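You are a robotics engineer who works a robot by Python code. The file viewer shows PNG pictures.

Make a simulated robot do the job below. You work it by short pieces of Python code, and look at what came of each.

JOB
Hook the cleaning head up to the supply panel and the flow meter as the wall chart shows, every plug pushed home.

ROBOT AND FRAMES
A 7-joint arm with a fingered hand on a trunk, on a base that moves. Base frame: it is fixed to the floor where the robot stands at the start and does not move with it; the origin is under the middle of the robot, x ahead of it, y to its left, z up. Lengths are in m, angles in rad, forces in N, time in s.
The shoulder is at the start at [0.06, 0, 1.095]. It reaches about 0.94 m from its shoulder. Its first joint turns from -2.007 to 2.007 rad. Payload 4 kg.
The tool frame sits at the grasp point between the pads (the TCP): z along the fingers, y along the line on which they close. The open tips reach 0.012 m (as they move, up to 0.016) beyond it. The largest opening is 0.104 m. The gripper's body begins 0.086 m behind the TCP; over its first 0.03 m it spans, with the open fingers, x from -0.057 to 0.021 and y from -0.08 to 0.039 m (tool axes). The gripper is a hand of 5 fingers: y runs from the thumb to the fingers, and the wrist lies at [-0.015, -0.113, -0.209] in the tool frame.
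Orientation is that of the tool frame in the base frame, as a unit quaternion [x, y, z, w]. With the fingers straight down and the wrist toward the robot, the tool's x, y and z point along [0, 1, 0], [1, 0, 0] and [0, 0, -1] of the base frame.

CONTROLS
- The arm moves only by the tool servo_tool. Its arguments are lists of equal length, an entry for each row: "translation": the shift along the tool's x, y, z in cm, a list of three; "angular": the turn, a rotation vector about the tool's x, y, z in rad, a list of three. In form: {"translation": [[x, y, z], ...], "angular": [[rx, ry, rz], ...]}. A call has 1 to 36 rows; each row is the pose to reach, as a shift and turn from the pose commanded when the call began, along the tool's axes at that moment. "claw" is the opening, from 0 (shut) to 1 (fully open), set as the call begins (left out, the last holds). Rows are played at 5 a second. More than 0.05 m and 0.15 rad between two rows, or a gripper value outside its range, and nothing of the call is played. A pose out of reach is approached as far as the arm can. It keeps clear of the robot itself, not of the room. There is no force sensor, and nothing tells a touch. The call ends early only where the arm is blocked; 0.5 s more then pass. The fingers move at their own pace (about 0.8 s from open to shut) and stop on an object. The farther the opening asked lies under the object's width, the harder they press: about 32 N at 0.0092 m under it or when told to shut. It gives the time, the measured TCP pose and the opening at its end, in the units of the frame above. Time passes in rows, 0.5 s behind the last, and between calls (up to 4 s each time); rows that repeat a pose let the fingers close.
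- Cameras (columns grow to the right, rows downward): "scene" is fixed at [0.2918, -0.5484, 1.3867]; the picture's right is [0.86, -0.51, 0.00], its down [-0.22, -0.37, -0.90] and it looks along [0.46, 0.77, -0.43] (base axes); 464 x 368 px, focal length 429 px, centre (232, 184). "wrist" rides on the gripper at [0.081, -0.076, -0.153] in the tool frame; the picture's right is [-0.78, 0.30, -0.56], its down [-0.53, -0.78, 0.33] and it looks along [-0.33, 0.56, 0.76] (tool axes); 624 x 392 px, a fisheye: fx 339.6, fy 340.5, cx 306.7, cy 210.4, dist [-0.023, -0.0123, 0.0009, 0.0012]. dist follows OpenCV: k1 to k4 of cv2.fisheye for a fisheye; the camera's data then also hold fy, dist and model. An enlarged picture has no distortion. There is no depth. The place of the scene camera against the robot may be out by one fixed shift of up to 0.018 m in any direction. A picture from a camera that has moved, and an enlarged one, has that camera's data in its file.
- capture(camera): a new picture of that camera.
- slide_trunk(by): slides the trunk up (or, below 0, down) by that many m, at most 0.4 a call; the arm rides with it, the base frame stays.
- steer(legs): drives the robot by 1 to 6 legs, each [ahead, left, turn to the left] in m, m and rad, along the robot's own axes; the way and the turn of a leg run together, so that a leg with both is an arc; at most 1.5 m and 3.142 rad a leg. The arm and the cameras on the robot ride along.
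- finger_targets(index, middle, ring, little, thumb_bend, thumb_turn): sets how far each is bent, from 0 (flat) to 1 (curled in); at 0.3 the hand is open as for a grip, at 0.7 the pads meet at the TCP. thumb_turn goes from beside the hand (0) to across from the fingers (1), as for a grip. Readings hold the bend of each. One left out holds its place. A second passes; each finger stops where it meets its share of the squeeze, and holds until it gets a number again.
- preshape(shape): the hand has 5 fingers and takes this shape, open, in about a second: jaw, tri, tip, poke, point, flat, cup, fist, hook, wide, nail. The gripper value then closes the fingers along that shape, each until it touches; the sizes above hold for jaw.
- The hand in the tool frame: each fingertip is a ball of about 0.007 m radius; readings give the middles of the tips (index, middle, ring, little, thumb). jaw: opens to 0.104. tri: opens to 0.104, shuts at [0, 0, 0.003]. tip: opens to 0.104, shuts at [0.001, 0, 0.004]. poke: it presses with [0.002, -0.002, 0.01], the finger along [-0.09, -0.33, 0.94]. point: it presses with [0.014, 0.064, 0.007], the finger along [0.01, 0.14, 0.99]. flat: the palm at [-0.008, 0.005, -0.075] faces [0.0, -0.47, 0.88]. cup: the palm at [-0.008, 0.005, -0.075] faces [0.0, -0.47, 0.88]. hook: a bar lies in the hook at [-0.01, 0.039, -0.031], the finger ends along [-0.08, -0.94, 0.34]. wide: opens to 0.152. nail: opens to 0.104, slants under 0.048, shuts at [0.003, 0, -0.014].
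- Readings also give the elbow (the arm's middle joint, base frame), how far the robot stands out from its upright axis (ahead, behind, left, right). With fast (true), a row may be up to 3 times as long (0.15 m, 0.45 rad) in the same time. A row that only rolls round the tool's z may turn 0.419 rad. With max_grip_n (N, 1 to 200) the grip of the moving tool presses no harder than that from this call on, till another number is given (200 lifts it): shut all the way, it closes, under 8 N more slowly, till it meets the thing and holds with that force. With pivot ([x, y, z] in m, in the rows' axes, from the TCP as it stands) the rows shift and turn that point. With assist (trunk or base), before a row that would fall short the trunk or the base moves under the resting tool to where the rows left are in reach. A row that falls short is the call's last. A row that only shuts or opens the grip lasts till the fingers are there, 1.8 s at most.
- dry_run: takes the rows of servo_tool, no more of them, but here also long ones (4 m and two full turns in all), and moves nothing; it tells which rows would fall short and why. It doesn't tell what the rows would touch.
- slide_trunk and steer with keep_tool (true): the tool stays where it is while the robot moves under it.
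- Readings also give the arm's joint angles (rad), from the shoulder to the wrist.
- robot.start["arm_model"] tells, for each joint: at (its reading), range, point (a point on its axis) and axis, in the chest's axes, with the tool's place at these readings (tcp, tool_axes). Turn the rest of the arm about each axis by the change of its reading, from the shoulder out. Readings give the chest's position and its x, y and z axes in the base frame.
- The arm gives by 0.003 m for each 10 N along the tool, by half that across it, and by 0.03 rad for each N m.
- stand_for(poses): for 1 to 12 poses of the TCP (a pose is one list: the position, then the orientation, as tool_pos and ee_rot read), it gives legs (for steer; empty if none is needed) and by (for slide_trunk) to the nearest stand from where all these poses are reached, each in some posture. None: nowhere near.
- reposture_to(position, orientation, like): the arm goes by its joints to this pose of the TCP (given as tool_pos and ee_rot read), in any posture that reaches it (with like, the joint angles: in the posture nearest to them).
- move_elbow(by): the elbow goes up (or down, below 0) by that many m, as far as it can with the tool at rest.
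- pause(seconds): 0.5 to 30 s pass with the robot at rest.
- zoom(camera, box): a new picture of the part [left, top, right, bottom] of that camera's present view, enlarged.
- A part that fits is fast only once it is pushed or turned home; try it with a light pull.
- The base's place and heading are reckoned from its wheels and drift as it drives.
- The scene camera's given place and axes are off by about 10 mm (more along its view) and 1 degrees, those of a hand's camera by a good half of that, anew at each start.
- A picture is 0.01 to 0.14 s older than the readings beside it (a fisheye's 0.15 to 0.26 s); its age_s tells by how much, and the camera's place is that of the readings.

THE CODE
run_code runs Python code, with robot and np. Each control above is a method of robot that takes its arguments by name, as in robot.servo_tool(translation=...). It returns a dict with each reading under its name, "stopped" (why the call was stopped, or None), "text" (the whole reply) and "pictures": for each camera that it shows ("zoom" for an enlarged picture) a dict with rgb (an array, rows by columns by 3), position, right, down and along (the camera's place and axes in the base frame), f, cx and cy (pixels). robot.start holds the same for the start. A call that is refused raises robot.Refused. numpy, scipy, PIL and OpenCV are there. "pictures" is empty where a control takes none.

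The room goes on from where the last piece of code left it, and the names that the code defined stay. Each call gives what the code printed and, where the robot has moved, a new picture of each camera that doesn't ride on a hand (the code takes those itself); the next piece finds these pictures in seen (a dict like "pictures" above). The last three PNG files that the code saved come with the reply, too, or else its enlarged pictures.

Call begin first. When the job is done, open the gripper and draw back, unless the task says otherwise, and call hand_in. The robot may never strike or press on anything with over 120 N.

Request:
begin()

```text
The code runs in /workdir/runs/start0.
clock: 0.0
tool_pos: [0.41, 0.2508, 1.2092]
ee_rot: [0.707, 0.707, 0.0, 0.0]
finger_gap: 0.1038
shape: jaw
bend: [0.3, 0.3, 0.3, 0.3, 0.3, 0.97]
fingertips: [[0.0057, 0.0581, 0.0023], [-0.0116, 0.0592, 0.0044], [-0.0283, 0.0588, -0.0001], [-0.0433, 0.0567, -0.019], [0.0, -0.0588, 0.0025]]
joint angles: [-0.476, -0.049, 0.293, 1.693, -0.487, 1.056, 0.92]
elbow: [0.0464, -0.0073, 1.4469]
trunk travel left (down, up): [-0.675, 0.315]
robot x, y, heading: [-0.0001, -0.0001, 0.002]
stands out: [0.486, 0.276, 0.292, 0.276]
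chest position: [0.0008, 0.001, 1.0952]
chest axes: [[1.0, 0.0, -0.0005], [0.0, 1.0, -0.0011], [0.0005, 0.0011, 1.0]]
at 0 s; pictures: scene
```

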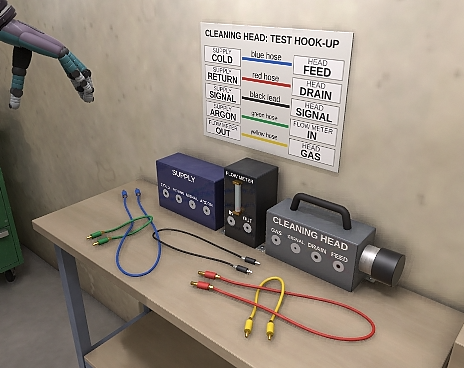

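```python
print(robot.start.keys())
for k,v in robot.start.items():
    if k not in('pictures',): print(k, v)
print({k:(v if k!='rgb' else v.shape) for k,v in robot.start['pictures']['scene'].items()})
from PIL import Image
r=robot.zoom(camera='scene', box=[190,15,370,180]); Image.fromarray(r['pictures']['zoom']['rgb']).save('a.png')
print({k:(v if k!='rgb' else v.shape) for k,v in r['pictures']['zoom'].items()})
r=robot.zoom(camera='scene', box=[145,145,290,260]); Image.fromarray(r['pictures']['zoom']['rgb']).save('b.png')
r=robot.zoom(camera='scene', box=[255,180,415,305]); Image.fromarray(r['pictures']['zoom']['rgb']).save('c.png')
```

```text
dict_keys(['stopped', 'text', 'clock', 'tool_pos', 'ee_rot', 'finger_gap', 'shape', 'bend', 'fingertips', 'joint angles', 'elbow', 'trunk travel left (down, up)', 'robot x, y, heading', 'stands out', 'chest position', 'chest axes', 'pictures', 'arm_model'])
stopped None
text clock: 0.0
tool_pos: [0.41, 0.2508, 1.2092]
ee_rot: [0.707, 0.707, 0.0, 0.0]
finger_gap: 0.1038
shape: jaw
bend: [0.3, 0.3, 0.3, 0.3, 0.3, 0.97]
fingertips: [[0.0057, 0.0581, 0.0023], [-0.0116, 0.0592, 0.0044], [-0.0283, 0.0588, -0.0001], [-0.0433, 0.0567, -0.019], [0.0, -0.0588, 0.0025]]
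joint angles: [-0.476, -0.049, 0.293, 1.693, -0.487, 1.056, 0.92]
elbow: [0.0464, -0.0073, 1.4469]
trunk travel left (down, up): [-0.675, 0.315]
robot x, y, heading: [-0.0001, -0.0001, 0.002]
stands out: [0.486, 0.276, 0.292, 0.276]
chest position: [0.0008, 0.001, 1.0952]
chest axes: [[1.0, 0.0, -0.0005], [0.0, 1.0, -0.0011], [0.0005, 0.0011, 1.0]]
clock 0.0
tool_pos [0.41, 0.2508, 1.2092]
ee_rot [0.707, 0.707, 0.0, 0.0]
finger_gap 0.1038
shape jaw
bend [0.3, 0.3, 0.3, 0.3, 0.3, 0.97]
fingertips [[0.0057, 0.0581, 0.0023], [-0.0116, 0.0592, 0.0044], [-0.0283, 0.0588, -0.0001], [-0.0433, 0.0567, -0.019], [0.0, -0.0588, 0.0025]]
joint angles [-0.476, -0.049, 0.293, 1.693, -0.487, 1.056, 0.92]
elbow [0.0464, -0.0073, 1.4469]
trunk travel left (down, up) [-0.675, 0.315]
robot x, y, heading [-0.0001, -0.0001, 0.002]
stands out [0.486, 0.276, 0.292, 0.276]
chest position [0.0008, 0.001, 1.0952]
chest axes [[1.0, 0.0, -0.0005], [0.0, 1.0, -0.0011], [0.0005, 0.0011, 1.0]]
arm_model {'at': [-0.47613, -0.04904, 0.29234, 1.69349, -0.48625, 1.05592, 0.91909], 'range': [[-1.95477, 1.95477], [-0.31416, 2.70526], [-2.56563, 2.56563], [0.03491, 2.6529], [-2.86234, 2.86234], [-2.00713, 2.00713], [-3.00197, 3.00197]], 'point': [[0.0595, -0.0011, -0.0999], [0.0594, -0.0012, 0.0001], [0.0548, -0.0037, 0.105], [0.0439, -0.0095, 0.3497], [0.1243, 0.068, 0.3414], [0.2952, 0.2327, 0.3237], [0.3374, 0.2328, 0.2678]], 'axis': [[0.0005, 0.0011, -1.0], [-0.4583, 0.8888, 0.0008], [-0.0442, -0.0236, 0.9987], [-0.6947, 0.7192, -0.0137], [0.718, 0.6921, -0.0744], [-0.6348, 0.6071, -0.478], [0.6022, 0.001, -0.7983]], 'slides': [False, False, False, False, False, False, False], 'tcp': [0.4088, 0.248, 0.1145], 'tool_axes': [[0.0, 1.0, 0.0012], [1.0, 0.0, 0.0005], [0.0005, 0.0012, -1.0]]}
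{'position': array([ 0.2918, -0.5484,  1.3867]), 'right': array([ 0.859, -0.512,  0.   ]), 'down': array([-0.222 , -0.3725, -0.9011]), 'along': array([ 0.4614,  0.774 , -0.4337]), 'f': 429.3, 'cx': 232.0, 'cy': 184.0, 'age_s': 0.097, 'rgb': (368, 464, 3)}
{'position': array([ 0.2918, -0.5484,  1.3867]), 'right': array([ 0.859, -0.512,  0.   ]), 'down': array([-0.222 , -0.3725, -0.9011]), 'along': array([ 0.4614,  0.774 , -0.4337]), 'f': 957.4, 'cx': 124.9, 'cy': 376.9, 'age_s': 0.097, 'rgb': (368, 464, 3)}
at 0 s; pictures: a.png, b.png, c.png
```

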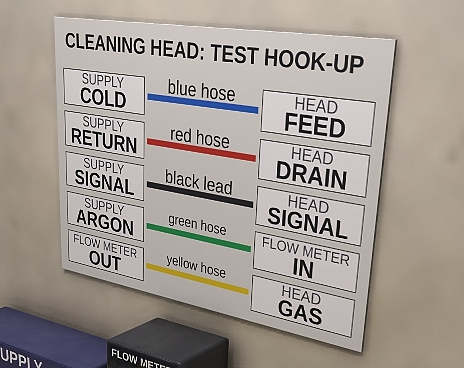

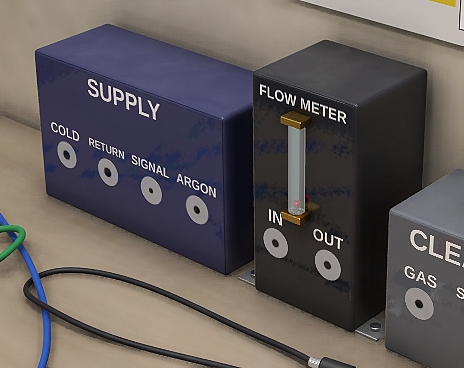

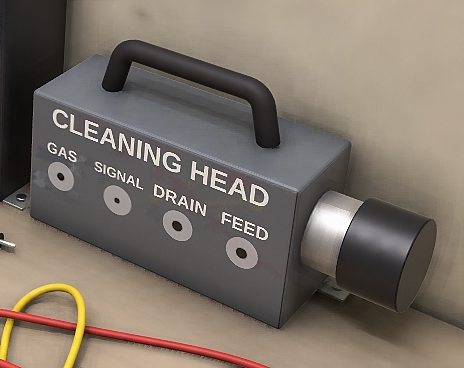

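```python
r=robot.zoom(camera='scene', box=[75,180,195,285]); Image.fromarray(r['pictures']['zoom']['rgb']).save('a.png')
r=robot.zoom(camera='scene', box=[180,245,300,345]); Image.fromarray(r['pictures']['zoom']['rgb']).save('b.png')
r=robot.capture(camera='wrist'); Image.fromarray(r['pictures']['wrist']['rgb']).save('c.png')
print({k:(v if k!='rgb' else v.shape) for k,v in r['pictures']['wrist'].items()})
print(r['text'])
```

```text
{'position': array([0.3333, 0.3323, 1.3589]), 'right': array([ 0.2962, -0.7749,  0.5584]), 'down': array([-0.7763, -0.5359, -0.3318]), 'along': array([ 0.5564, -0.3352, -0.7603]), 'f': 339.6, 'cx': 306.7, 'cy': 210.4, 'fy': 340.5, 'dist': array([-0.023 , -0.0123,  0.0009,  0.0012]), 'model': 'fisheye', 'age_s': 0.235, 'rgb': (392, 624, 3)}
taken
at 0 s; pictures: a.png, b.png, c.png
```

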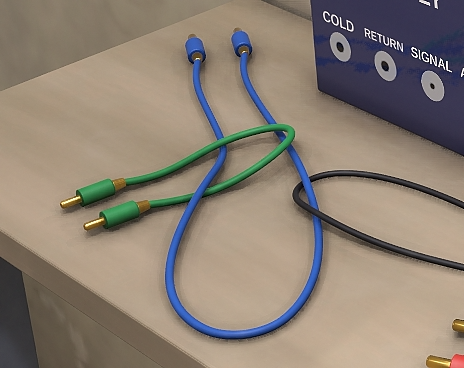

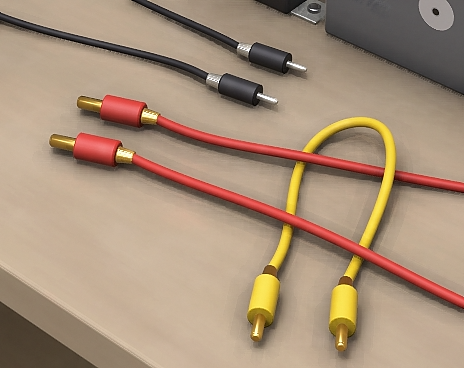

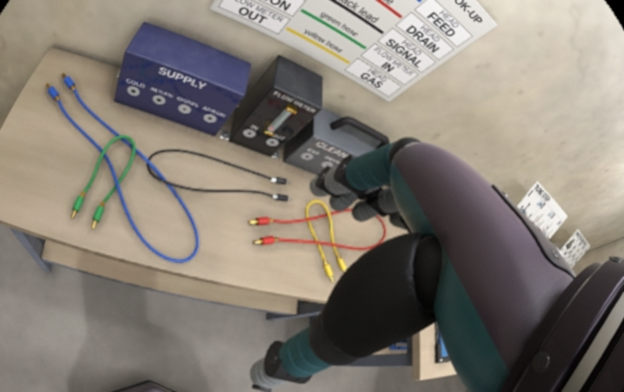

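```python
import cv2, pickle
from scipy.spatial.transform import Rotation as Rot
np.set_printoptions(precision=4, suppress=True, linewidth=160)
def ray(p,u,v):
    if p.get('model')=='fisheye':
        K=np.array([[p['f'],0,p['cx']],[0,p['fy'],p['cy']],[0,0,1]])
        x,y=cv2.fisheye.undistortPoints(np.array([[[u,v]]],float),K,np.array(p['dist'],float)).ravel()
    else:
        x=(u-p['cx'])/p['f']; y=(v-p['cy'])/p.get('fy',p['f'])
    d=x*np.array(p['right'])+y*np.array(p['down'])+np.array(p['along'])
    return np.array(p['position']), d/np.linalg.norm(d)
def proj(p,X):
    d=np.array(X)-p['position']; c=np.array([d@p['right'],d@p['down'],d@p['along']])
    if p.get('model')=='fisheye':
        r=np.hypot(c[0],c[1]); th=np.arctan2(r,c[2]); k=p['dist']
        td=th*(1+k[0]*th**2+k[1]*th**4+k[2]*th**6+k[3]*th**8)
        return np.array([p['f']*td*c[0]/r+p['cx'],p['fy']*td*c[1]/r+p['cy']])
    return np.array([p['f']*c[0]/c[2]+p['cx'],p['f']*c[1]/c[2]+p['cy']])
def tri(rays):
    A=np.zeros((3,3));b=np.zeros(3)
    for o,d in rays:
        M=np.eye(3)-np.outer(d,d);A+=M;b+=M@o
    X=np.linalg.solve(A,b)
    return X,[np.linalg.norm(np.cross(X-o,d)) for o,d in rays]
def onz(p,u,v,z):
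    o,d=ray(p,u,v); return o+d*(z-o[2])/d[2]
def onx(p,u,v,x):
    o,d=ray(p,u,v); return o+d*(x-o[0])/d[0]
S0=robot.start['pictures']['scene']; W0=r['pictures']['wrist']
pairs={'cold':((166,194),(133,91)),'argon':((206.5,210),(210,118)),'in':((231,221),(251,133)),'out':((247.5,227),(273,142)),
'gas':((276,240.5),(308,157)),'blue1':((124.5,193),(53,92)),'blue2':((138,192),(68,81)),'g1':((97,235),(79,202)),'g2':((103,240),(99,213)),
'r1':((209,274),(264,221)),'r2':((203,285),(268,240)),'k1':((250,260),(281,180)),'k2':((242,269),(281,197)),'y1':((249,325),(329,270))}
for k,(a,b) in pairs.items(): print(k,*tri([ray(S0,*a),ray(W0,*b)]))
```

```text
cold [0.7145 0.5269 0.8146] [np.float64(0.012114659298242757), np.float64(0.012114659298242757)]
argon [0.7639 0.3657 0.8226] [np.float64(0.010483010274364553), np.float64(0.01048301027436503)]
in [0.7904 0.2787 0.8253] [np.float64(0.011553603910431007), np.float64(0.011553603910431035)]
out [0.8076 0.2288 0.8263] [np.float64(0.009632308470622842), np.float64(0.009632308470622769)]
gas [0.8338 0.1432 0.8257] [np.float64(0.009837275437814798), np.float64(0.009837275437814635)]
blue1 [0.6351 0.6858 0.7674] [np.float64(0.01119252190703826), np.float64(0.011192521907038419)]
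blue2 [0.6786 0.6814 0.7628] [np.float64(0.012029466807058268), np.float64(0.012029466807058036)]
g1 [0.4922 0.4841 0.7624] [np.float64(0.009594461416229999), np.float64(0.009594461416229926)]
g2 [0.4961 0.4391 0.7699] [np.float64(0.00884249021571854), np.float64(0.008842490215718847)]
r1 [0.6612 0.1597 0.7821] [np.float64(0.009660831514131999), np.float64(0.009660831514132297)]
r2 [0.6322 0.1346 0.7791] [np.float64(0.008709531005414887), np.float64(0.00870953100541472)]
k1 [0.774  0.1627 0.7784] [np.float64(0.009861885176882471), np.float64(0.00986188517688231)]
k2 [0.7398 0.1452 0.775 ] [np.float64(0.00888260393996516), np.float64(0.008882603939965194)]
y1 [ 0.6499 -0.0216  0.781 ] [np.float64(0.00644384814164953), np.float64(0.0064438481416495)]
at 0 s; pictures: none, as the robot has not moved
```

```python
ST={'r':robot.start}
def upd(r):
    if 'tool_pos' in r: ST['r']=r
    return r
def cur():
    r=ST['r']; return np.array(r['tool_pos']), Rot.from_quat(r['ee_rot']).as_matrix()
def Rtool(yaw,tilt=0,roll=0):
    # tool x horizontal along yaw (deg), z down; tilt>0: fingers lean forward (toward +x tool)
    a=np.radians(yaw); x=np.array([np.cos(a),np.sin(a),0]); z=np.array([0,0,-1.]); y=np.cross(z,x)
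    return np.column_stack([x,y,z])@Rot.from_rotvec([np.radians(roll),0,0]).as_matrix()@Rot.from_rotvec([0,np.radians(tilt),0]).as_matrix()
def rows_to(p0,R0,way,step=0.03,astep=0.12):
    T=[];A=[];pp,Rp=p0,R0
    for p,R in way:
        p=np.array(p,float); rv=Rot.from_matrix(Rp.T@R).as_rotvec()
        n=max(1,int(np.ceil(max(np.linalg.norm(p-pp)/step,np.linalg.norm(rv)/astep))))
        for i in range(1,n+1):
            s=i/n; pi=pp+(p-pp)*s; Ri=Rp@Rot.from_rotvec(rv*s).as_matrix()
            T.append((R0.T@(pi-p0)*100).tolist()); A.append(Rot.from_matrix(R0.T@Ri).as_rotvec().tolist())
        pp,Rp=p,R
    return T,A
def dry(way):
    p0,R0=cur(); T,A=rows_to(p0,R0,way,0.1,0.4)
    return robot.dry_run(translation=T,angular=A)
print(dry([([0.45,0.3,1.05],Rtool(60))])['text'])
print(dry([([0.5,0.25,1.0],Rtool(17)),([0.76,0.25,0.83],Rtool(17))])['text'])
for nm,(u,v) in {'fl':(31,221),'fr':(230,363),'bl':(137,181),'br':(464,321)}.items(): print(nm,onz(S0,u,v,0.765))
print(r.keys())
```

```text
every row is in reach
fingertips at the last pose, as now bent (base frame): [[0.503, 0.275, 1.047], [0.495, 0.26, 1.046], [0.487, 0.245, 1.05], [0.477, 0.233, 1.069], [0.398, 0.328, 1.048]]
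would fall short: row 8 (row 8: joint 4 at its end (1 is at the shoulder); short by 0.053 m and 0.0 rad; no clear posture reaches the last pose from here; it does with the base 0.071 m ahead and 0.071 to the left; it does with the tool turned by [0.157, -0.506, 0.0] rad about the base axes; with assist the robot looks for a place from which the rows are in reach)
fingertips at the last pose, as now bent (base frame): [[0.782, 0.195, 0.827], [0.766, 0.189, 0.826], [0.75, 0.184, 0.83], [0.735, 0.182, 0.849], [0.742, 0.305, 0.828]]
fl [0.3405 0.645  0.765 ]
fr [ 0.572  -0.0714  0.765 ]
bl [0.6887 0.7461 0.765 ]
br [ 1.0286 -0.2222  0.765 ]
dict_keys(['stopped', 'text', 'taken', 'pictures'])
at 0 s; pictures: scene
```

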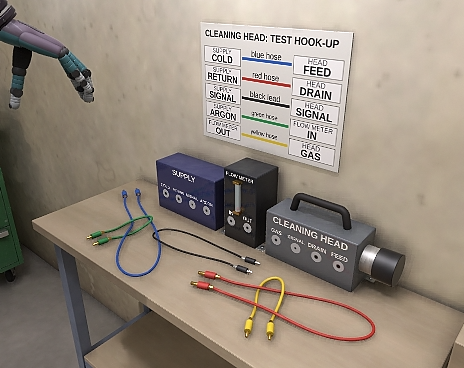

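```python
LOG=[]
def go(way,step=0.03,astep=0.12,hold=0,quiet=False,**kw):
    if not isinstance(way,list): way=[way]
    p0,R0=cur(); T,A=rows_to(p0,R0,way,step,astep)
    T+= [T[-1]]*hold; A+=[A[-1]]*hold
    base_p=np.zeros(3); base_R=np.eye(3)
    while T:
        t,a=T[:36],A[:36]; T,A=T[36:],A[36:]
        tt=[(base_R.T@(np.array(x)-base_p)).tolist() for x in t]
        aa=[Rot.from_matrix(base_R.T@Rot.from_rotvec(x).as_matrix()).as_rotvec().tolist() for x in a]
        r=upd(robot.servo_tool(translation=tt,angular=aa,**kw))
        base_p=np.array(t[-1]); base_R=Rot.from_rotvec(a[-1]).as_matrix()
        if r['stopped']: print('STOPPED',r['stopped']); break
    p,R=cur(); e=p-np.array(way[-1][0]); ea=Rot.from_matrix(R@way[-1][1].T).as_rotvec()
    if not quiet: print('at',p,'err mm',np.round(e*1000,1),'deg',np.round(np.degrees(ea),2),'gap',r['finger_gap'],'q',r['joint angles'])
    return r
def snap(name=None,box=None,cam='wrist'):
    if box is None: r=robot.capture(camera=cam); p=r['pictures'][cam]
    else: r=robot.zoom(camera=cam,box=[int(round(b)) for b in box]); p=r['pictures']['zoom']
    p=dict(p); p['tp'],p['tR']=cur(); p['cam']=cam; p['rd']={k:v for k,v in ST['r'].items() if k not in('pictures','text')}
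    if name: Image.fromarray(p['rgb']).save(name)
    return p
r=go(([0.5,0.28,1.08],Rtool(75)))
print(r['text'])
robot.pause(seconds=0.5)
w=snap('a.png')
z=snap('b.png',[100,0,400,190])
print({k:(v if k!='rgb' else v.shape) for k,v in z.items() if k!='rd'})
print({k:(v if k!='rgb' else v.shape) for k,v in w.items() if k!='rd'})
```

```text
at [0.5011 0.2794 1.0777] err mm [ 1.1 -0.6 -2.3] deg [ 0.16 -0.02  0.05] gap 0.1039 q [-0.538, 0.346, 0.243, 1.635, -0.789, 0.949, 1.421]
clock: 2.7
tool_pos: [0.5011, 0.2794, 1.0777]
ee_rot: [0.793, 0.609, 0.001, -0.001]
finger_gap: 0.1039
shape: jaw
bend: [0.3, 0.3, 0.3, 0.3, 0.3, 0.97]
fingertips: [[0.0057, 0.0581, 0.0023], [-0.0116, 0.0592, 0.0044], [-0.0283, 0.0588, -0.0001], [-0.0433, 0.0567, -0.019], [0.0, -0.0588, 0.0025]]
joint angles: [-0.538, 0.346, 0.243, 1.635, -0.789, 0.949, 1.421]
elbow: [0.1618, 0.0607, 1.4238]
joints allow a turn about the tool's z of: [1.571, -3.316]
trunk travel left (down, up): [-0.675, 0.315]
robot x, y, heading: [-0.0001, -0.0001, 0.002]
stands out: [0.574, 0.276, 0.35, 0.276]
chest position: [0.001, 0.0021, 1.0959]
chest axes: [[1.0, 0.0, -0.0011], [0.0, 1.0, -0.0014], [0.0011, 0.0014, 1.0]]
{'position': array([0.448 , 0.3769, 1.2289]), 'right': array([ 0.0859, -0.8273,  0.5553]), 'down': array([-0.8891, -0.3152, -0.3319]), 'along': array([ 0.4496, -0.4652, -0.7625]), 'f': 521.2, 'cx': 450.9, 'cy': 556.7, 'age_s': 0.238, 'rgb': (624, 624, 3), 'tp': array([0.5011, 0.2794, 1.0777]), 'tR': array([[ 0.258 ,  0.9661,  0.0004],
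       [ 0.9661, -0.258 ,  0.0028],
       [ 0.0028, -0.0004, -1.    ]]), 'cam': 'wrist'}
{'position': array([0.448 , 0.3769, 1.2289]), 'right': array([ 0.0859, -0.8273,  0.5553]), 'down': array([-0.8891, -0.3152, -0.3319]), 'along': array([ 0.4496, -0.4652, -0.7625]), 'f': 339.6, 'cx': 306.7, 'cy': 210.4, 'fy': 340.5, 'dist': array([-0.023 , -0.0123,  0.0009,  0.0012]), 'model': 'fisheye', 'age_s': 0.238, 'rgb': (392, 624, 3), 'tp': array([0.5011, 0.2794, 1.0777]), 'tR': array([[ 0.258 ,  0.9661,  0.0004],
       [ 0.9661, -0.258 ,  0.0028],
       [ 0.0028, -0.0004, -1.    ]]), 'cam': 'wrist'}
at 3 s; pictures: scene, a.png, b.png
```

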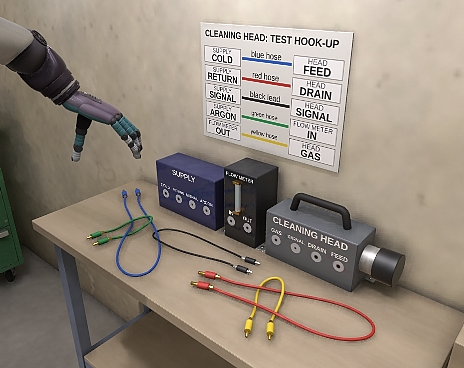

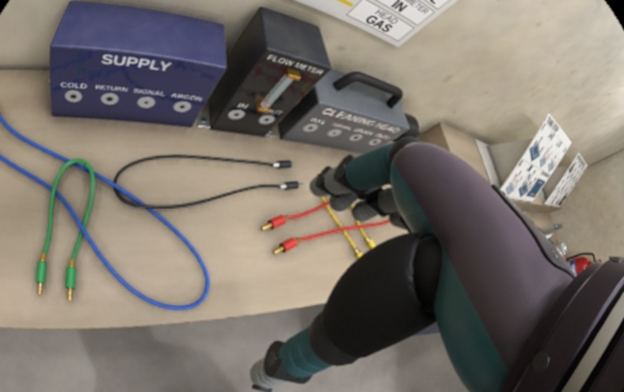

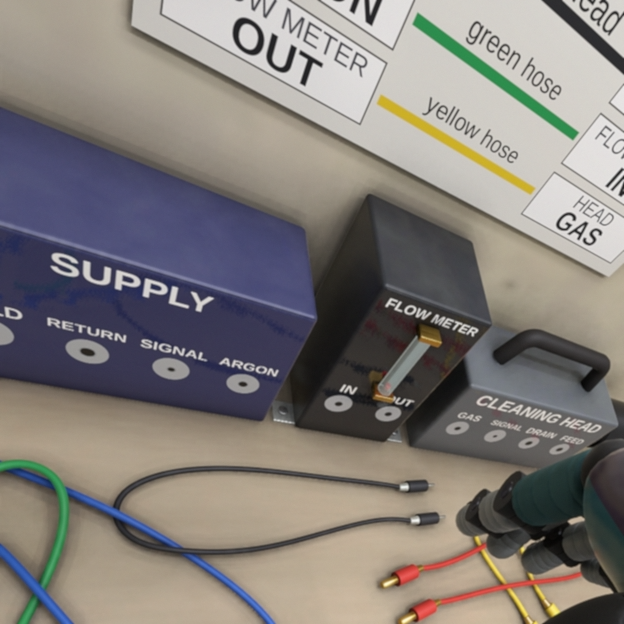

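```python
def claw(c,n=1,**kw):
    r=upd(robot.servo_tool(translation=[[0,0,0]]*n,angular=[[0,0,0]]*n,claw=c,**kw)); return r
def tile(ims,name,cols=None):
    ims=[i['rgb'] if isinstance(i,dict) else i for i in ims]
    cols=cols or len(ims); h=max(i.shape[0] for i in ims); w=max(i.shape[1] for i in ims)
    rows=(len(ims)+cols-1)//cols; out=np.zeros((h*rows,w*cols,3),np.uint8)
    for k,i in enumerate(ims): out[(k//cols)*h:(k//cols)*h+i.shape[0],(k%cols)*w:(k%cols)*w+i.shape[1]]=i
    Image.fromarray(out).save(name)
ims=[];ims2=[]
for sh in ['tri','tip','nail']:
    r=upd(robot.preshape(shape=sh)); print(sh,r['finger_gap'],r['bend'],r['fingertips'])
    for c in [0.4,0.17]:
        r=claw(c,3); print(' ',c,r['finger_gap'],r['bend'],r['fingertips'])
    ims.append(snap(None,[40,70,170,180],'scene')); ims2.append(snap())
tile(ims,'a.png'); tile(ims2,'b.png',2)
```

```text
tri 0.1021 [0.31, 0.3, 0.93, 0.93, 0.3, 0.97] [[0.0091, 0.0578, 0.0037], [-0.009, 0.0588, 0.0043], [-0.0262, -0.0064, -0.0512], [-0.0363, -0.0092, -0.0563], [0.0, -0.0588, 0.0025]]
  0.4 0.0415 [0.54, 0.54, 0.95, 0.96, 0.54, 1.0] [[0.0092, 0.0278, 0.0041], [-0.0092, 0.0277, 0.0032], [-0.0247, -0.0072, -0.0552], [-0.0363, -0.0076, -0.0626], [-0.0002, -0.0278, 0.0027]]
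  0.17 0.0168 [0.63, 0.64, 0.95, 0.96, 0.64, 1.0] [[0.0085, 0.0155, 0.0041], [-0.0083, 0.0147, 0.0027], [-0.0247, -0.0072, -0.0552], [-0.0363, -0.0076, -0.0626], [0.0006, -0.0162, 0.0031]]
tip 0.0942 [0.31, 0.91, 0.95, 0.96, 0.33, 0.98] [[0.0004, 0.0578, 0.0023], [-0.0086, -0.0043, -0.0424], [-0.0247, -0.0072, -0.0552], [-0.0363, -0.0076, -0.0626], [0.0002, -0.0582, 0.0024]]
  0.4 0.0407 [0.53, 0.93, 0.95, 0.96, 0.53, 1.0] [[0.0, 0.0275, 0.0034], [-0.0092, -0.0044, -0.0472], [-0.0247, -0.0072, -0.0552], [-0.0355, -0.0077, -0.0614], [0.0002, -0.0293, 0.0037]]
  0.17 0.0169 [0.63, 0.93, 0.95, 0.96, 0.64, 1.0] [[-0.0005, 0.0159, 0.0042], [-0.0093, -0.0039, -0.0465], [-0.0248, -0.007, -0.0555], [-0.0366, -0.0076, -0.0614], [0.0004, -0.0165, 0.0031]]
nail 0.0938 [0.32, 0.93, 0.95, 0.96, 0.35, 0.98] [[-0.0004, 0.055, 0.0033], [-0.0093, -0.0039, -0.0465], [-0.0248, -0.007, -0.0555], [-0.0366, -0.0076, -0.0614], [-0.0003, -0.0593, 0.0016]]
  0.4 0.0419 [0.64, 0.93, 0.95, 0.96, 0.42, 1.0] [[0.0013, 0.0286, -0.0136], [-0.0093, -0.0039, -0.0465], [-0.0248, -0.007, -0.0555], [-0.0366, -0.0076, -0.0614], [0.001, -0.0286, -0.0152]]
  0.17 0.0179 [0.73, 0.93, 0.95, 0.96, 0.5, 1.0] [[0.0026, 0.016, -0.0146], [-0.0087, -0.0035, -0.047], [-0.0249, -0.0065, -0.0549], [-0.0361, -0.008, -0.0623], [0.0016, -0.0167, -0.0154]]
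at 17 s; pictures: scene, a.png, b.png
```

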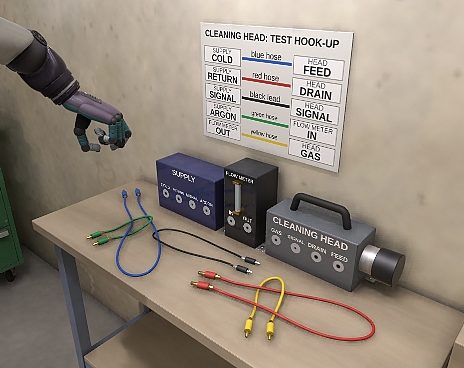

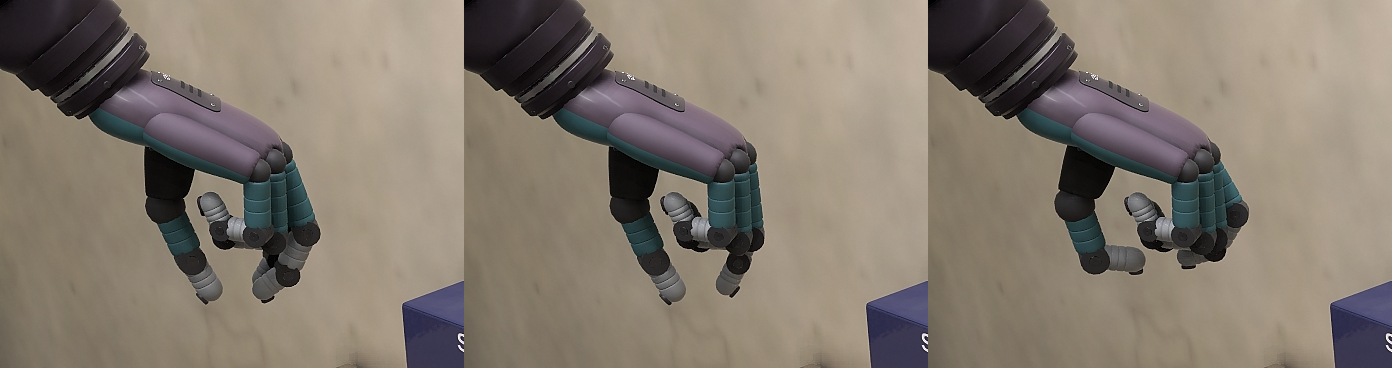

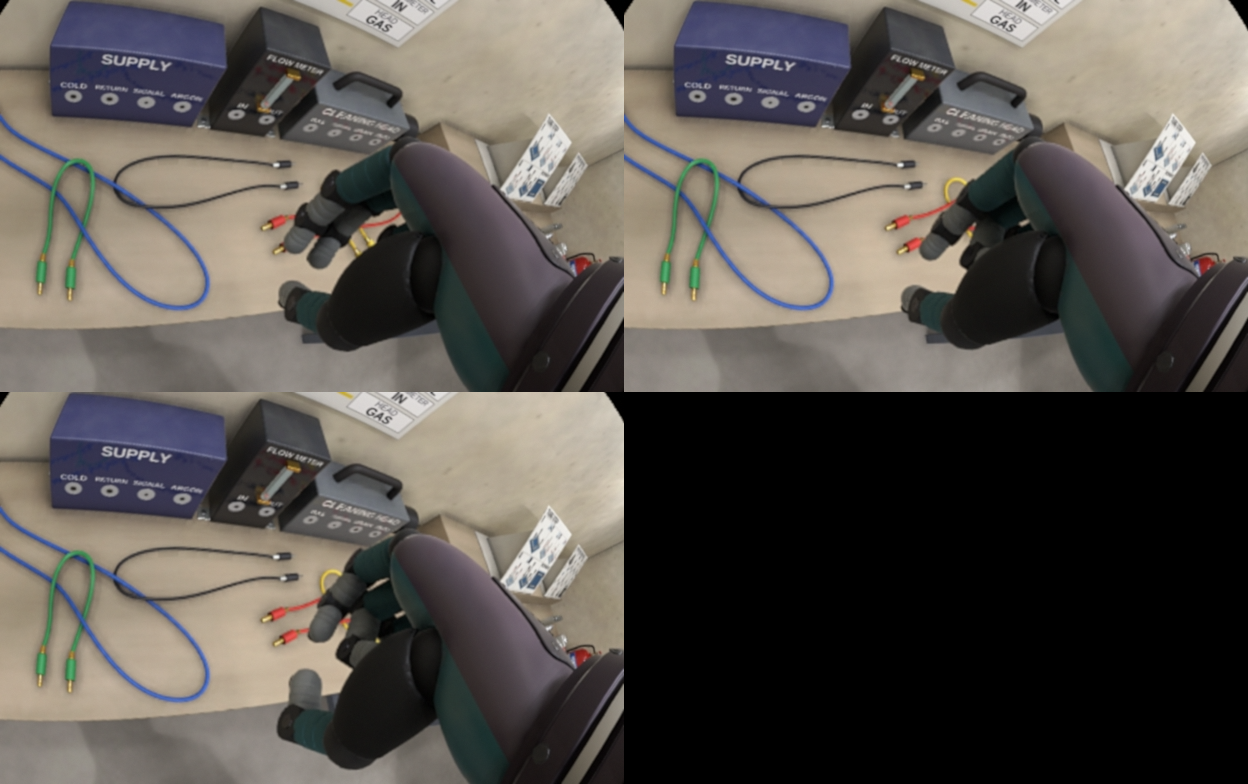

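```python
r=upd(robot.preshape(shape='tri'))
a=snap(None,[60,70,130,125]); b=snap(None,[20,245,95,310]); c=snap(None,[250,200,320,262]); d=snap(None,[260,145,315,200])
tile([a,b,c,d],'a.png',2)
a=snap(None,[155,180,215,220],'scene'); b=snap(None,[265,225,350,278],'scene'); c=snap(None,[185,255,255,300],'scene'); d=snap(None,[110,180,160,215],'scene')
tile([a,b,c,d],'b.png',2)
```

```text
at 19 s; pictures: scene, a.png, b.png
```

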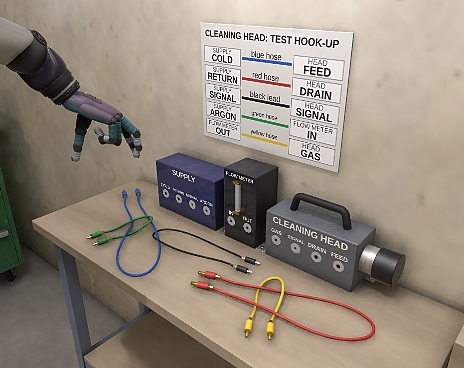

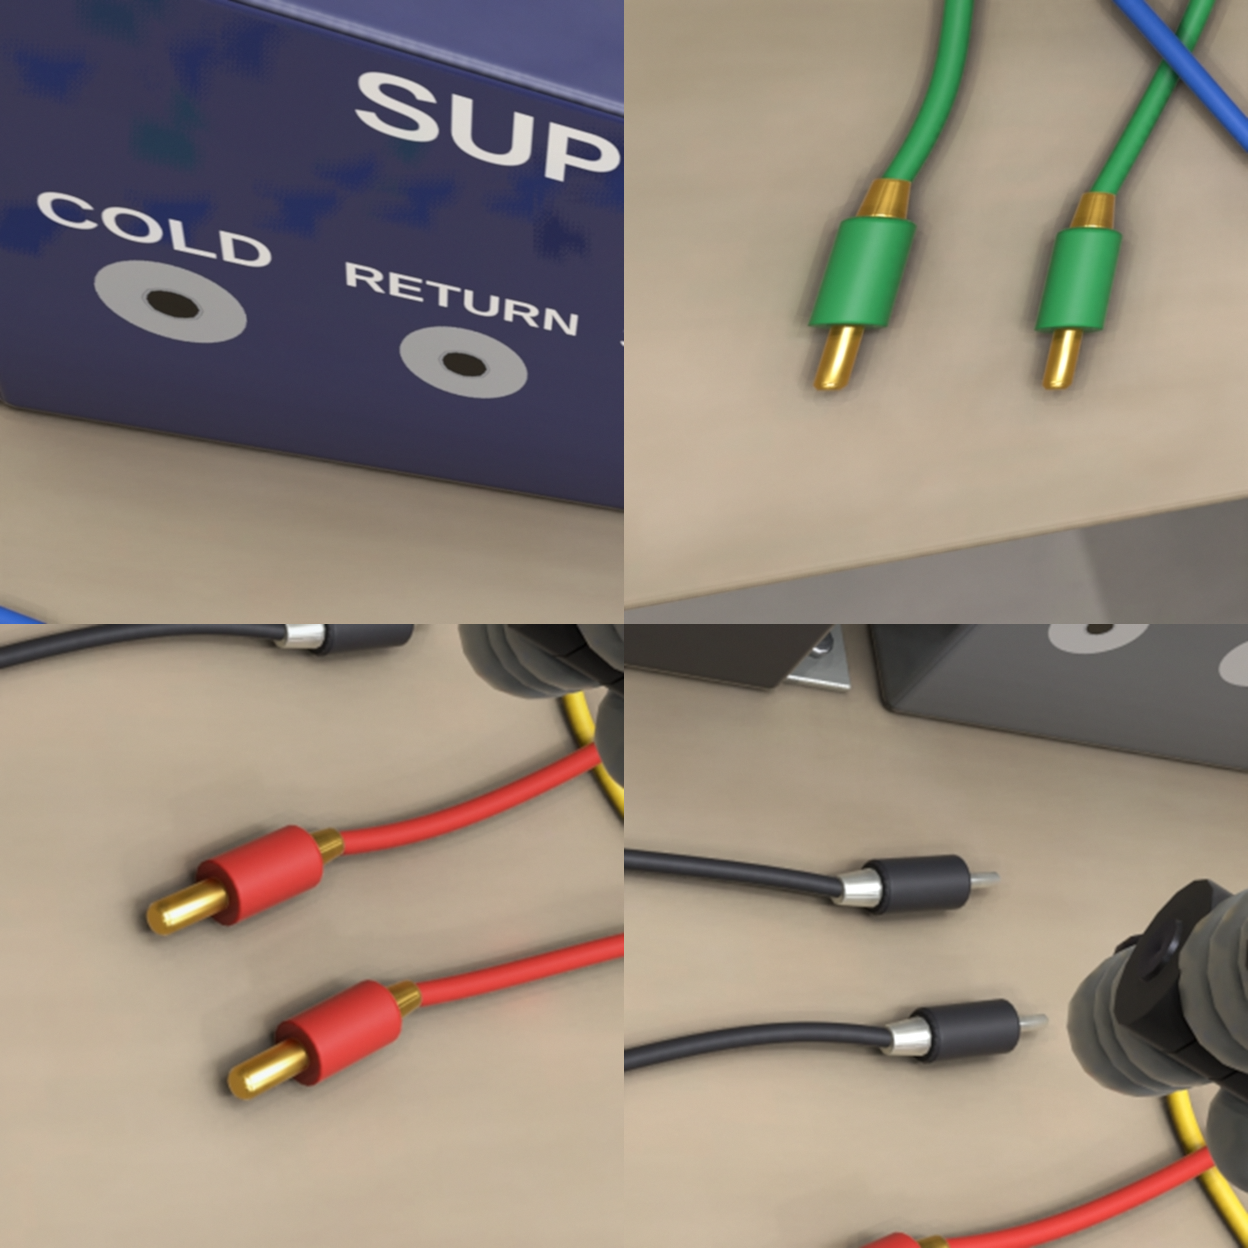

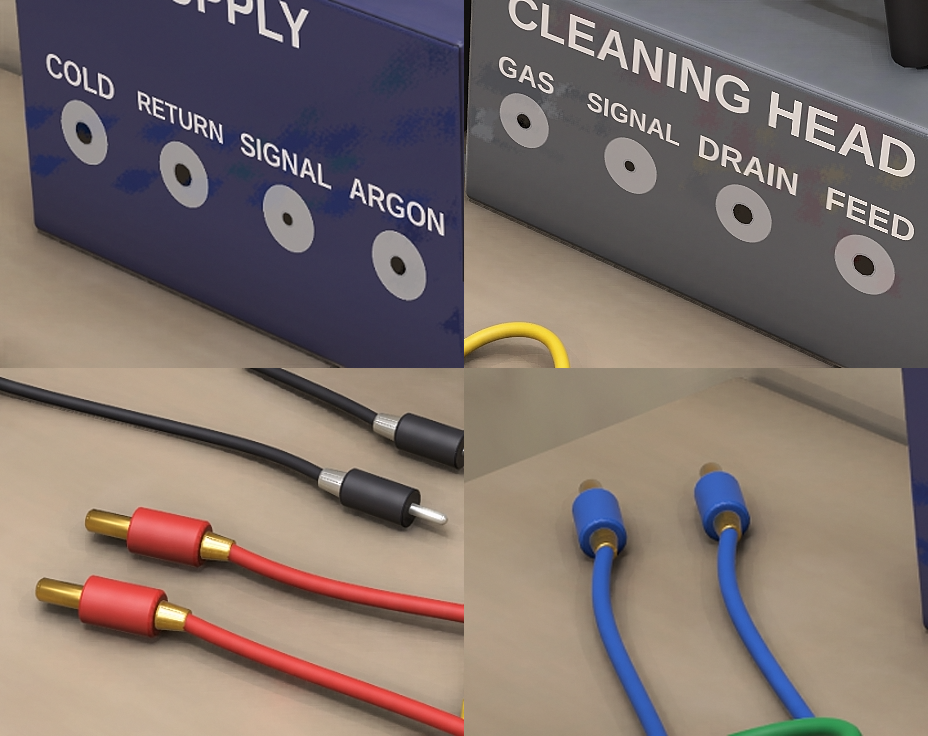

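```python
names=['cold','ret','ssig','argon','in','out','gas','hsig','drain','feed']
spx={'cold':(166,194),'ret':(178.7,199),'ssig':(192.2,204.6),'argon':(206.5,210.3),'in':(231,221),'out':(247.5,227),'gas':(276,240.5),'hsig':(295.5,248.6),'drain':(316,257.3),'feed':(338.4,266.7)}
def find_sock(p,dbg=None,near=None):
    g=cv2.GaussianBlur(p['rgb'].astype(np.float32).mean(2),(0,0),1.0); H,W=g.shape
    best=None
    near=np.array([W/2,H/2]) if near is None else near
    for th in np.arange(70,170,8):
        m=(g>th).astype(np.uint8)
        cs,hi=cv2.findContours(m,cv2.RETR_CCOMP,cv2.CHAIN_APPROX_NONE)
        if hi is None: continue
        for i,c in enumerate(cs):
            par=hi[0][i][3]
            if par<0 or len(c)<12 or len(cs[par])<40: continue
            e=cv2.fitEllipse(c); E=cv2.fitEllipse(cs[par])
            a=cv2.contourArea(c); A=cv2.contourArea(cs[par])
            if A<400 or not(0.012<a/A<0.2): continue
            if abs(A/(np.pi*E[1][0]*E[1][1]/4)-1)>0.02 or abs(a/(np.pi*e[1][0]*e[1][1]/4)-1)>0.06: continue
            if np.hypot(e[0][0]-E[0][0],e[0][1]-E[0][1])>0.07*max(E[1]): continue
            # ellipse residual
            P=cs[par][:,0,:]-np.array(E[0]); an=np.radians(E[2]); q=np.column_stack([P@[np.cos(an),np.sin(an)]/(E[1][0]/2),P@[-np.sin(an),np.cos(an)]/(E[1][1]/2)])
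            res=np.std(np.linalg.norm(q,axis=1))
            if res>0.03: continue
            d=np.hypot(*(np.array(e[0])-near))
            if best is None: best=[]
            best.append((d,e,E,th,res))
    if not best: return None
    d0=min(b[0] for b in best); B=[b for b in best if b[0]<d0+5]
    c=np.median([b[1][0] for b in B],axis=0)+0.5; b=B[len(B)//2]
    return dict(c=c,e=b[1],E=b[2],n=len(B))
OBS=[]
ims=[]
for n in names:
    u,v=spx[n]; p=snap(None,[u-20,v-16,u+20,v+16],'scene'); f=find_sock(p)
    print(n,f and (f['c'],f['n'],np.round(f['e'][1],1),np.round(f['E'][1],1)),p['f'])
    if f: OBS.append(dict(cam='scene',name=n,view=-1,p={k:v for k,v in p.items() if k!='rgb'},uv=f['c'],f=f))
W1=snap()
wpx={'cold':(73,96),'ret':(109,99),'ssig':(146,102),'argon':(182,106),'in':(236,115),'out':(267,120),'gas':(310,128),'hsig':(335,132),'drain':(356,137),'feed':(375,141)}
SK={n:tri([ray(S0,*spx[n]),ray(W1,*wpx[n])])[0] for n in names}
SK={n:(lambda o,d:o+d*((SK[n]-o)@d))(*ray(W1,*wpx[n])) for n in names}
for n in names: print(n,SK[n])
```

```text
cold (array([230.1979, 177.5789]), 10, array([23. , 37.4]), array([ 58.5, 101.5])) 4936.8
ret (array([228.2624, 182.642 ]), 11, array([23.7, 38.4]), array([ 61.9, 104.6])) 4936.8
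ssig (array([234.1904, 179.3274]), 11, array([14.6, 22.3]), array([ 65.1, 106.7])) 4936.8
argon (array([237.7699, 191.2963]), 9, array([20.3, 31.4]), array([ 70.1, 111.2])) 4936.8
in (array([232.819 , 184.2588]), 11, array([22.9, 33.6]), array([ 75.2, 115. ])) 4936.8
out (array([224.1912, 194.3159]), 13, array([22.7, 33.4]), array([ 80.7, 119.6])) 4936.8
gas (array([231.4647, 184.1861]), 5, array([27.4, 38.2]), array([ 86.9, 125.2])) 4936.8
hsig (array([224.5543, 175.136 ]), 8, array([20.7, 28.4]), array([ 92.1, 130.7])) 4936.8
drain (array([233.0079, 184.117 ]), 7, array([36.8, 50.5]), array([ 98.2, 137.4])) 4936.8
feed (array([234.8917, 176.915 ]), 8, array([39. , 53.8]), array([103.2, 143.3])) 4936.8
cold [0.7257 0.5258 0.8221]
ret [0.7402 0.4709 0.8254]
ssig [0.7567 0.417  0.8283]
argon [0.7729 0.3641 0.8305]
in [0.7979 0.2794 0.831 ]
out [0.8134 0.2275 0.8335]
gas [0.8419 0.1444 0.8322]
hsig [0.8596 0.0917 0.8352]
drain [0.8757 0.0402 0.8351]
feed [ 0.8936 -0.0117  0.8353]
at 23 s; pictures: 049_zoom.png, 050_zoom.png, 051_zoom.png
```

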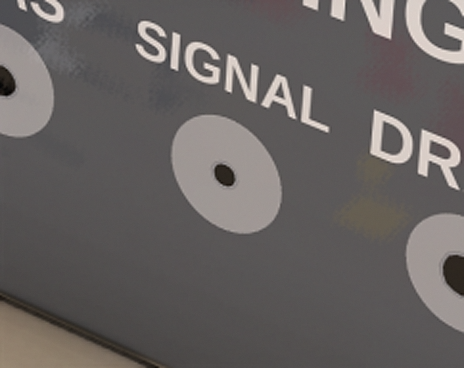

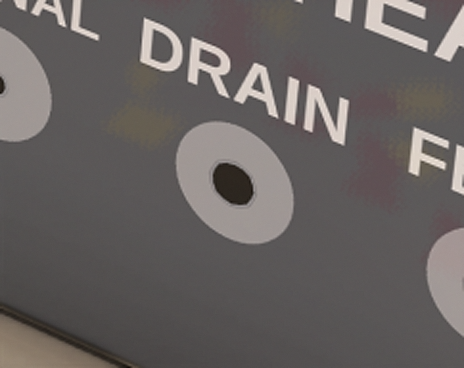

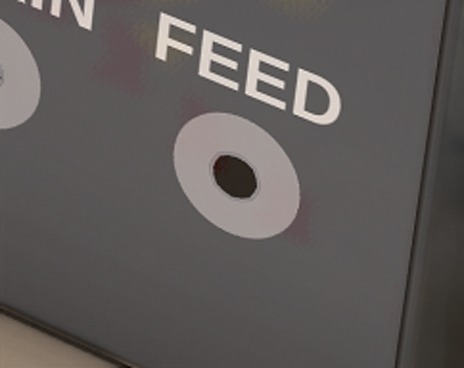

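```python
poses=[([0.55,0.32,1.02],Rtool(60,15)),([0.58,0.15,1.02],Rtool(60,25)),([0.60,0.0,1.02],Rtool(55,30)),([0.58,0.05,1.02],Rtool(20,35)),([0.55,0.25,1.02],Rtool(20,40)),([0.52,0.38,1.02],Rtool(30,35,-10)),([0.55,0.3,1.03],Rtool(100,0,-20)),([0.6,0.05,1.03],Rtool(100,0,-20)),([0.6,0.15,1.03],Rtool(130,-10,-15))]
for P in poses: print(dry([P])['text'].split('\n')[0], P[1]@np.array([-0.33,0.56,0.76]), P[0]+P[1]@np.array([0.081,-0.076,-0.153]),P[0]+P[1]@np.array([-0.015,-0.113,-0.209]))
```

```text
every row is in reach [ 0.4239 -0.3857 -0.8195] [0.5035 0.3915 1.1888] [0.4178 0.3171 1.218 ]
every row is in reach [ 0.496  -0.2609 -0.8283] [0.5186 0.1956 1.1929] [0.4312 0.1182 1.2031]
every row is in reach [ 0.5128 -0.244  -0.8232] [0.5341 0.0384 1.193 ] [ 0.44   -0.0314  1.1935]
every row is in reach [ 0.3471 -0.4696 -0.8118] [0.5339 0.1141 1.1918] [0.4172 0.111  1.1826]
every row is in reach [ 0.413  -0.4456 -0.7943] [0.4899 0.309  1.1893] [0.3743 0.3063 1.1705]
every row is in reach [ 0.4896 -0.5169 -0.7023] [0.4491 0.4599 1.176 ] [0.3358 0.4347 1.1605]
every row is in reach [ 0.8315 -0.1885 -0.5226] [0.4141 0.3583 1.1478] [0.3776 0.2544 1.1877]
every row is in reach [ 0.8315 -0.1885 -0.5226] [0.4641 0.1083 1.1478] [0.4276 0.0044 1.1877]
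every row is in reach [ 0.8451  0.1126 -0.5227] [0.4483 0.1615 1.1423] [0.4612 0.0617 1.2021]
at 25 s; pictures: scene
```

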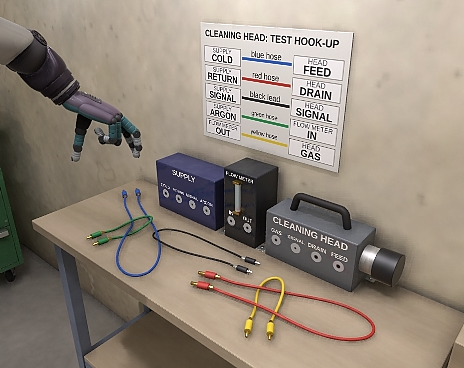

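```python
VIEWS=[]
def pause(s=0.5): return upd(robot.pause(seconds=s))
def sight(vid,which=None,half=20,pf=None,store=None):
    w=snap(); VIEWS.append(w); got=[]
    for n in (which or names):
        uv=proj(pf(w) if pf else w,SK[n])
        if not(half+5<uv[0]<624-half-5 and half<uv[1]<392-half): continue
        if np.hypot(uv[0]-307,uv[1]-210)>300: continue
        try: p=snap(None,[uv[0]-half,uv[1]-half,uv[0]+half,uv[1]+half])
        except robot.Refused as e: print(e); continue
        pr=proj(pf(p) if pf else p,SK[n])
        f=find_sock(p,near=pr)
        if f is None: continue
        o,d=ray(pf(p) if pf else p,*f['c']); miss=np.linalg.norm(np.cross(SK[n]-o,d))
        if miss>0.02: continue
        (OBS if store is None else store).append(dict(cam='wrist',name=n,view=vid,p={k:v for k,v in p.items() if k!='rgb'},uv=f['c'],f=f)); got.append((n,round(miss*1000,1)))
    return w,got
w,g=sight(0); print(g)
ws=[]
for i,P in enumerate(poses):
    go(P); pause(0.6)
    w,g=sight(i+1); print(i+1,g); ws.append(w)
tile(ws,'a.png',3)
```

```text
[('cold', np.float64(0.9)), ('ret', np.float64(0.9)), ('ssig', np.float64(1.2)), ('argon', np.float64(1.7)), ('in', np.float64(1.1)), ('out', np.float64(0.2)), ('gas', np.float64(1.7)), ('hsig', np.float64(2.6)), ('drain', np.float64(2.1)), ('feed', np.float64(3.0))]
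at [0.5528 0.3193 1.0228] err mm [ 2.8 -0.7  2.8] deg [-0.15  0.19  0.02] gap 0.0979 q [-0.621, 0.525, 0.134, 1.574, -0.895, 0.799, 1.904]
1 [('cold', np.float64(1.0)), ('ret', np.float64(1.8)), ('ssig', np.float64(1.8)), ('argon', np.float64(2.3)), ('in', np.float64(2.8)), ('out', np.float64(1.7)), ('gas', np.float64(3.2)), ('hsig', np.float64(2.3)), ('drain', np.float64(2.4)), ('feed', np.float64(3.2))]
at [0.5765 0.1479 1.0186] err mm [-3.5 -2.1 -1.4] deg [ 0.08  0.15 -0.27] gap 0.0979 q [-0.33, 0.332, -0.03, 1.927, -0.972, 0.257, 1.857]
2 [('ret', np.float64(3.1)), ('ssig', np.float64(1.7)), ('argon', np.float64(0.2)), ('in', np.float64(2.6)), ('out', np.float64(2.6)), ('gas', np.float64(4.3)), ('hsig', np.float64(3.4)), ('drain', np.float64(4.7)), ('feed', np.float64(5.6))]
at [0.5993 0.0002 1.0214] err mm [-0.7  0.2  1.4] deg [ 0.24 -0.24  0.29] gap 0.0979 q [0.333, 0.346, 0.295, 1.957, -0.789, 0.056, 1.457]
3 [('in', np.float64(0.4)), ('out', np.float64(1.3)), ('gas', np.float64(2.7)), ('hsig', np.float64(3.6)), ('drain', np.float64(4.6)), ('feed', np.float64(5.7))]
at [0.5789 0.052  1.0207] err mm [-1.1  2.   0.7] deg [-0.33 -0.05 -0.17] gap 0.0979 q [-1.127, 0.557, -1.019, 1.986, -0.63, 0.302, 2.32]
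4 [('in', np.float64(1.8)), ('out', np.float64(1.6)), ('gas', np.float64(2.8)), ('hsig', np.float64(2.3)), ('drain', np.float64(3.5)), ('feed', np.float64(4.3))]
at [0.5516 0.2472 1.0194] err mm [ 1.6 -2.8 -0.6] deg [ 0.25  0.05 -0.18] gap 0.0979 q [-1.461, 0.733, -0.955, 1.772, -0.49, 0.62, 2.587]
5 [('ssig', np.float64(2.9)), ('argon', np.float64(3.6)), ('in', np.float64(5.4)), ('out', np.float64(4.8)), ('gas', np.float64(6.5)), ('hsig', np.float64(4.8)), ('drain', np.float64(5.8)), ('feed', np.float64(6.3))]
at [0.5207 0.3797 1.0191] err mm [ 0.7 -0.3 -0.9] deg [-0.08  0.23 -0.06] gap 0.0979 q [-1.531, 0.871, -0.831, 1.475, -0.506, 0.894, 2.478]
6 [('cold', np.float64(5.9)), ('ret', np.float64(5.8)), ('ssig', np.float64(4.7)), ('argon', np.float64(4.3)), ('in', np.float64(4.8)), ('out', np.float64(3.3)), ('gas', np.float64(5.0)), ('hsig', np.float64(3.1)), ('drain', np.float64(3.6)), ('feed', np.float64(4.3))]
at [0.5477 0.3013 1.0294] err mm [-2.3  1.3 -0.6] deg [ 0.15 -0.18 -0.01] gap 0.0979 q [-1.464, 0.635, -1.025, 1.876, -1.201, -0.017, 1.84]
7 [('cold', np.float64(0.9)), ('ret', np.float64(1.6)), ('ssig', np.float64(2.3)), ('argon', np.float64(3.4)), ('in', np.float64(3.1)), ('out', np.float64(2.9))]
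at [0.599  0.0514 1.0323] err mm [-1.   1.4  2.3] deg [ 0.12 -0.01  0.07] gap 0.0979 q [-1.021, 0.757, -1.332, 2.005, -1.077, -0.761, 1.468]
8 [('ssig', np.float64(5.9)), ('argon', np.float64(5.2)), ('in', np.float64(3.1)), ('out', np.float64(3.7)), ('gas', np.float64(3.6)), ('hsig', np.float64(6.0)), ('drain', np.float64(5.9)), ('feed', np.float64(6.9))]
at [0.6009 0.1507 1.0308] err mm [0.9 0.7 0.8] deg [-0.18 -0.27  0.03] gap 0.0979 q [-1.068, 0.791, -1.283, 1.859, -1.255, -0.913, 1.312]
9 [('cold', np.float64(5.9)), ('ret', np.float64(4.0)), ('ssig', np.float64(4.1)), ('argon', np.float64(4.2)), ('in', np.float64(2.9)), ('out', np.float64(4.0)), ('gas', np.float64(4.9)), ('hsig', np.float64(6.6))]
at 67 s; pictures: scene, a.png
```

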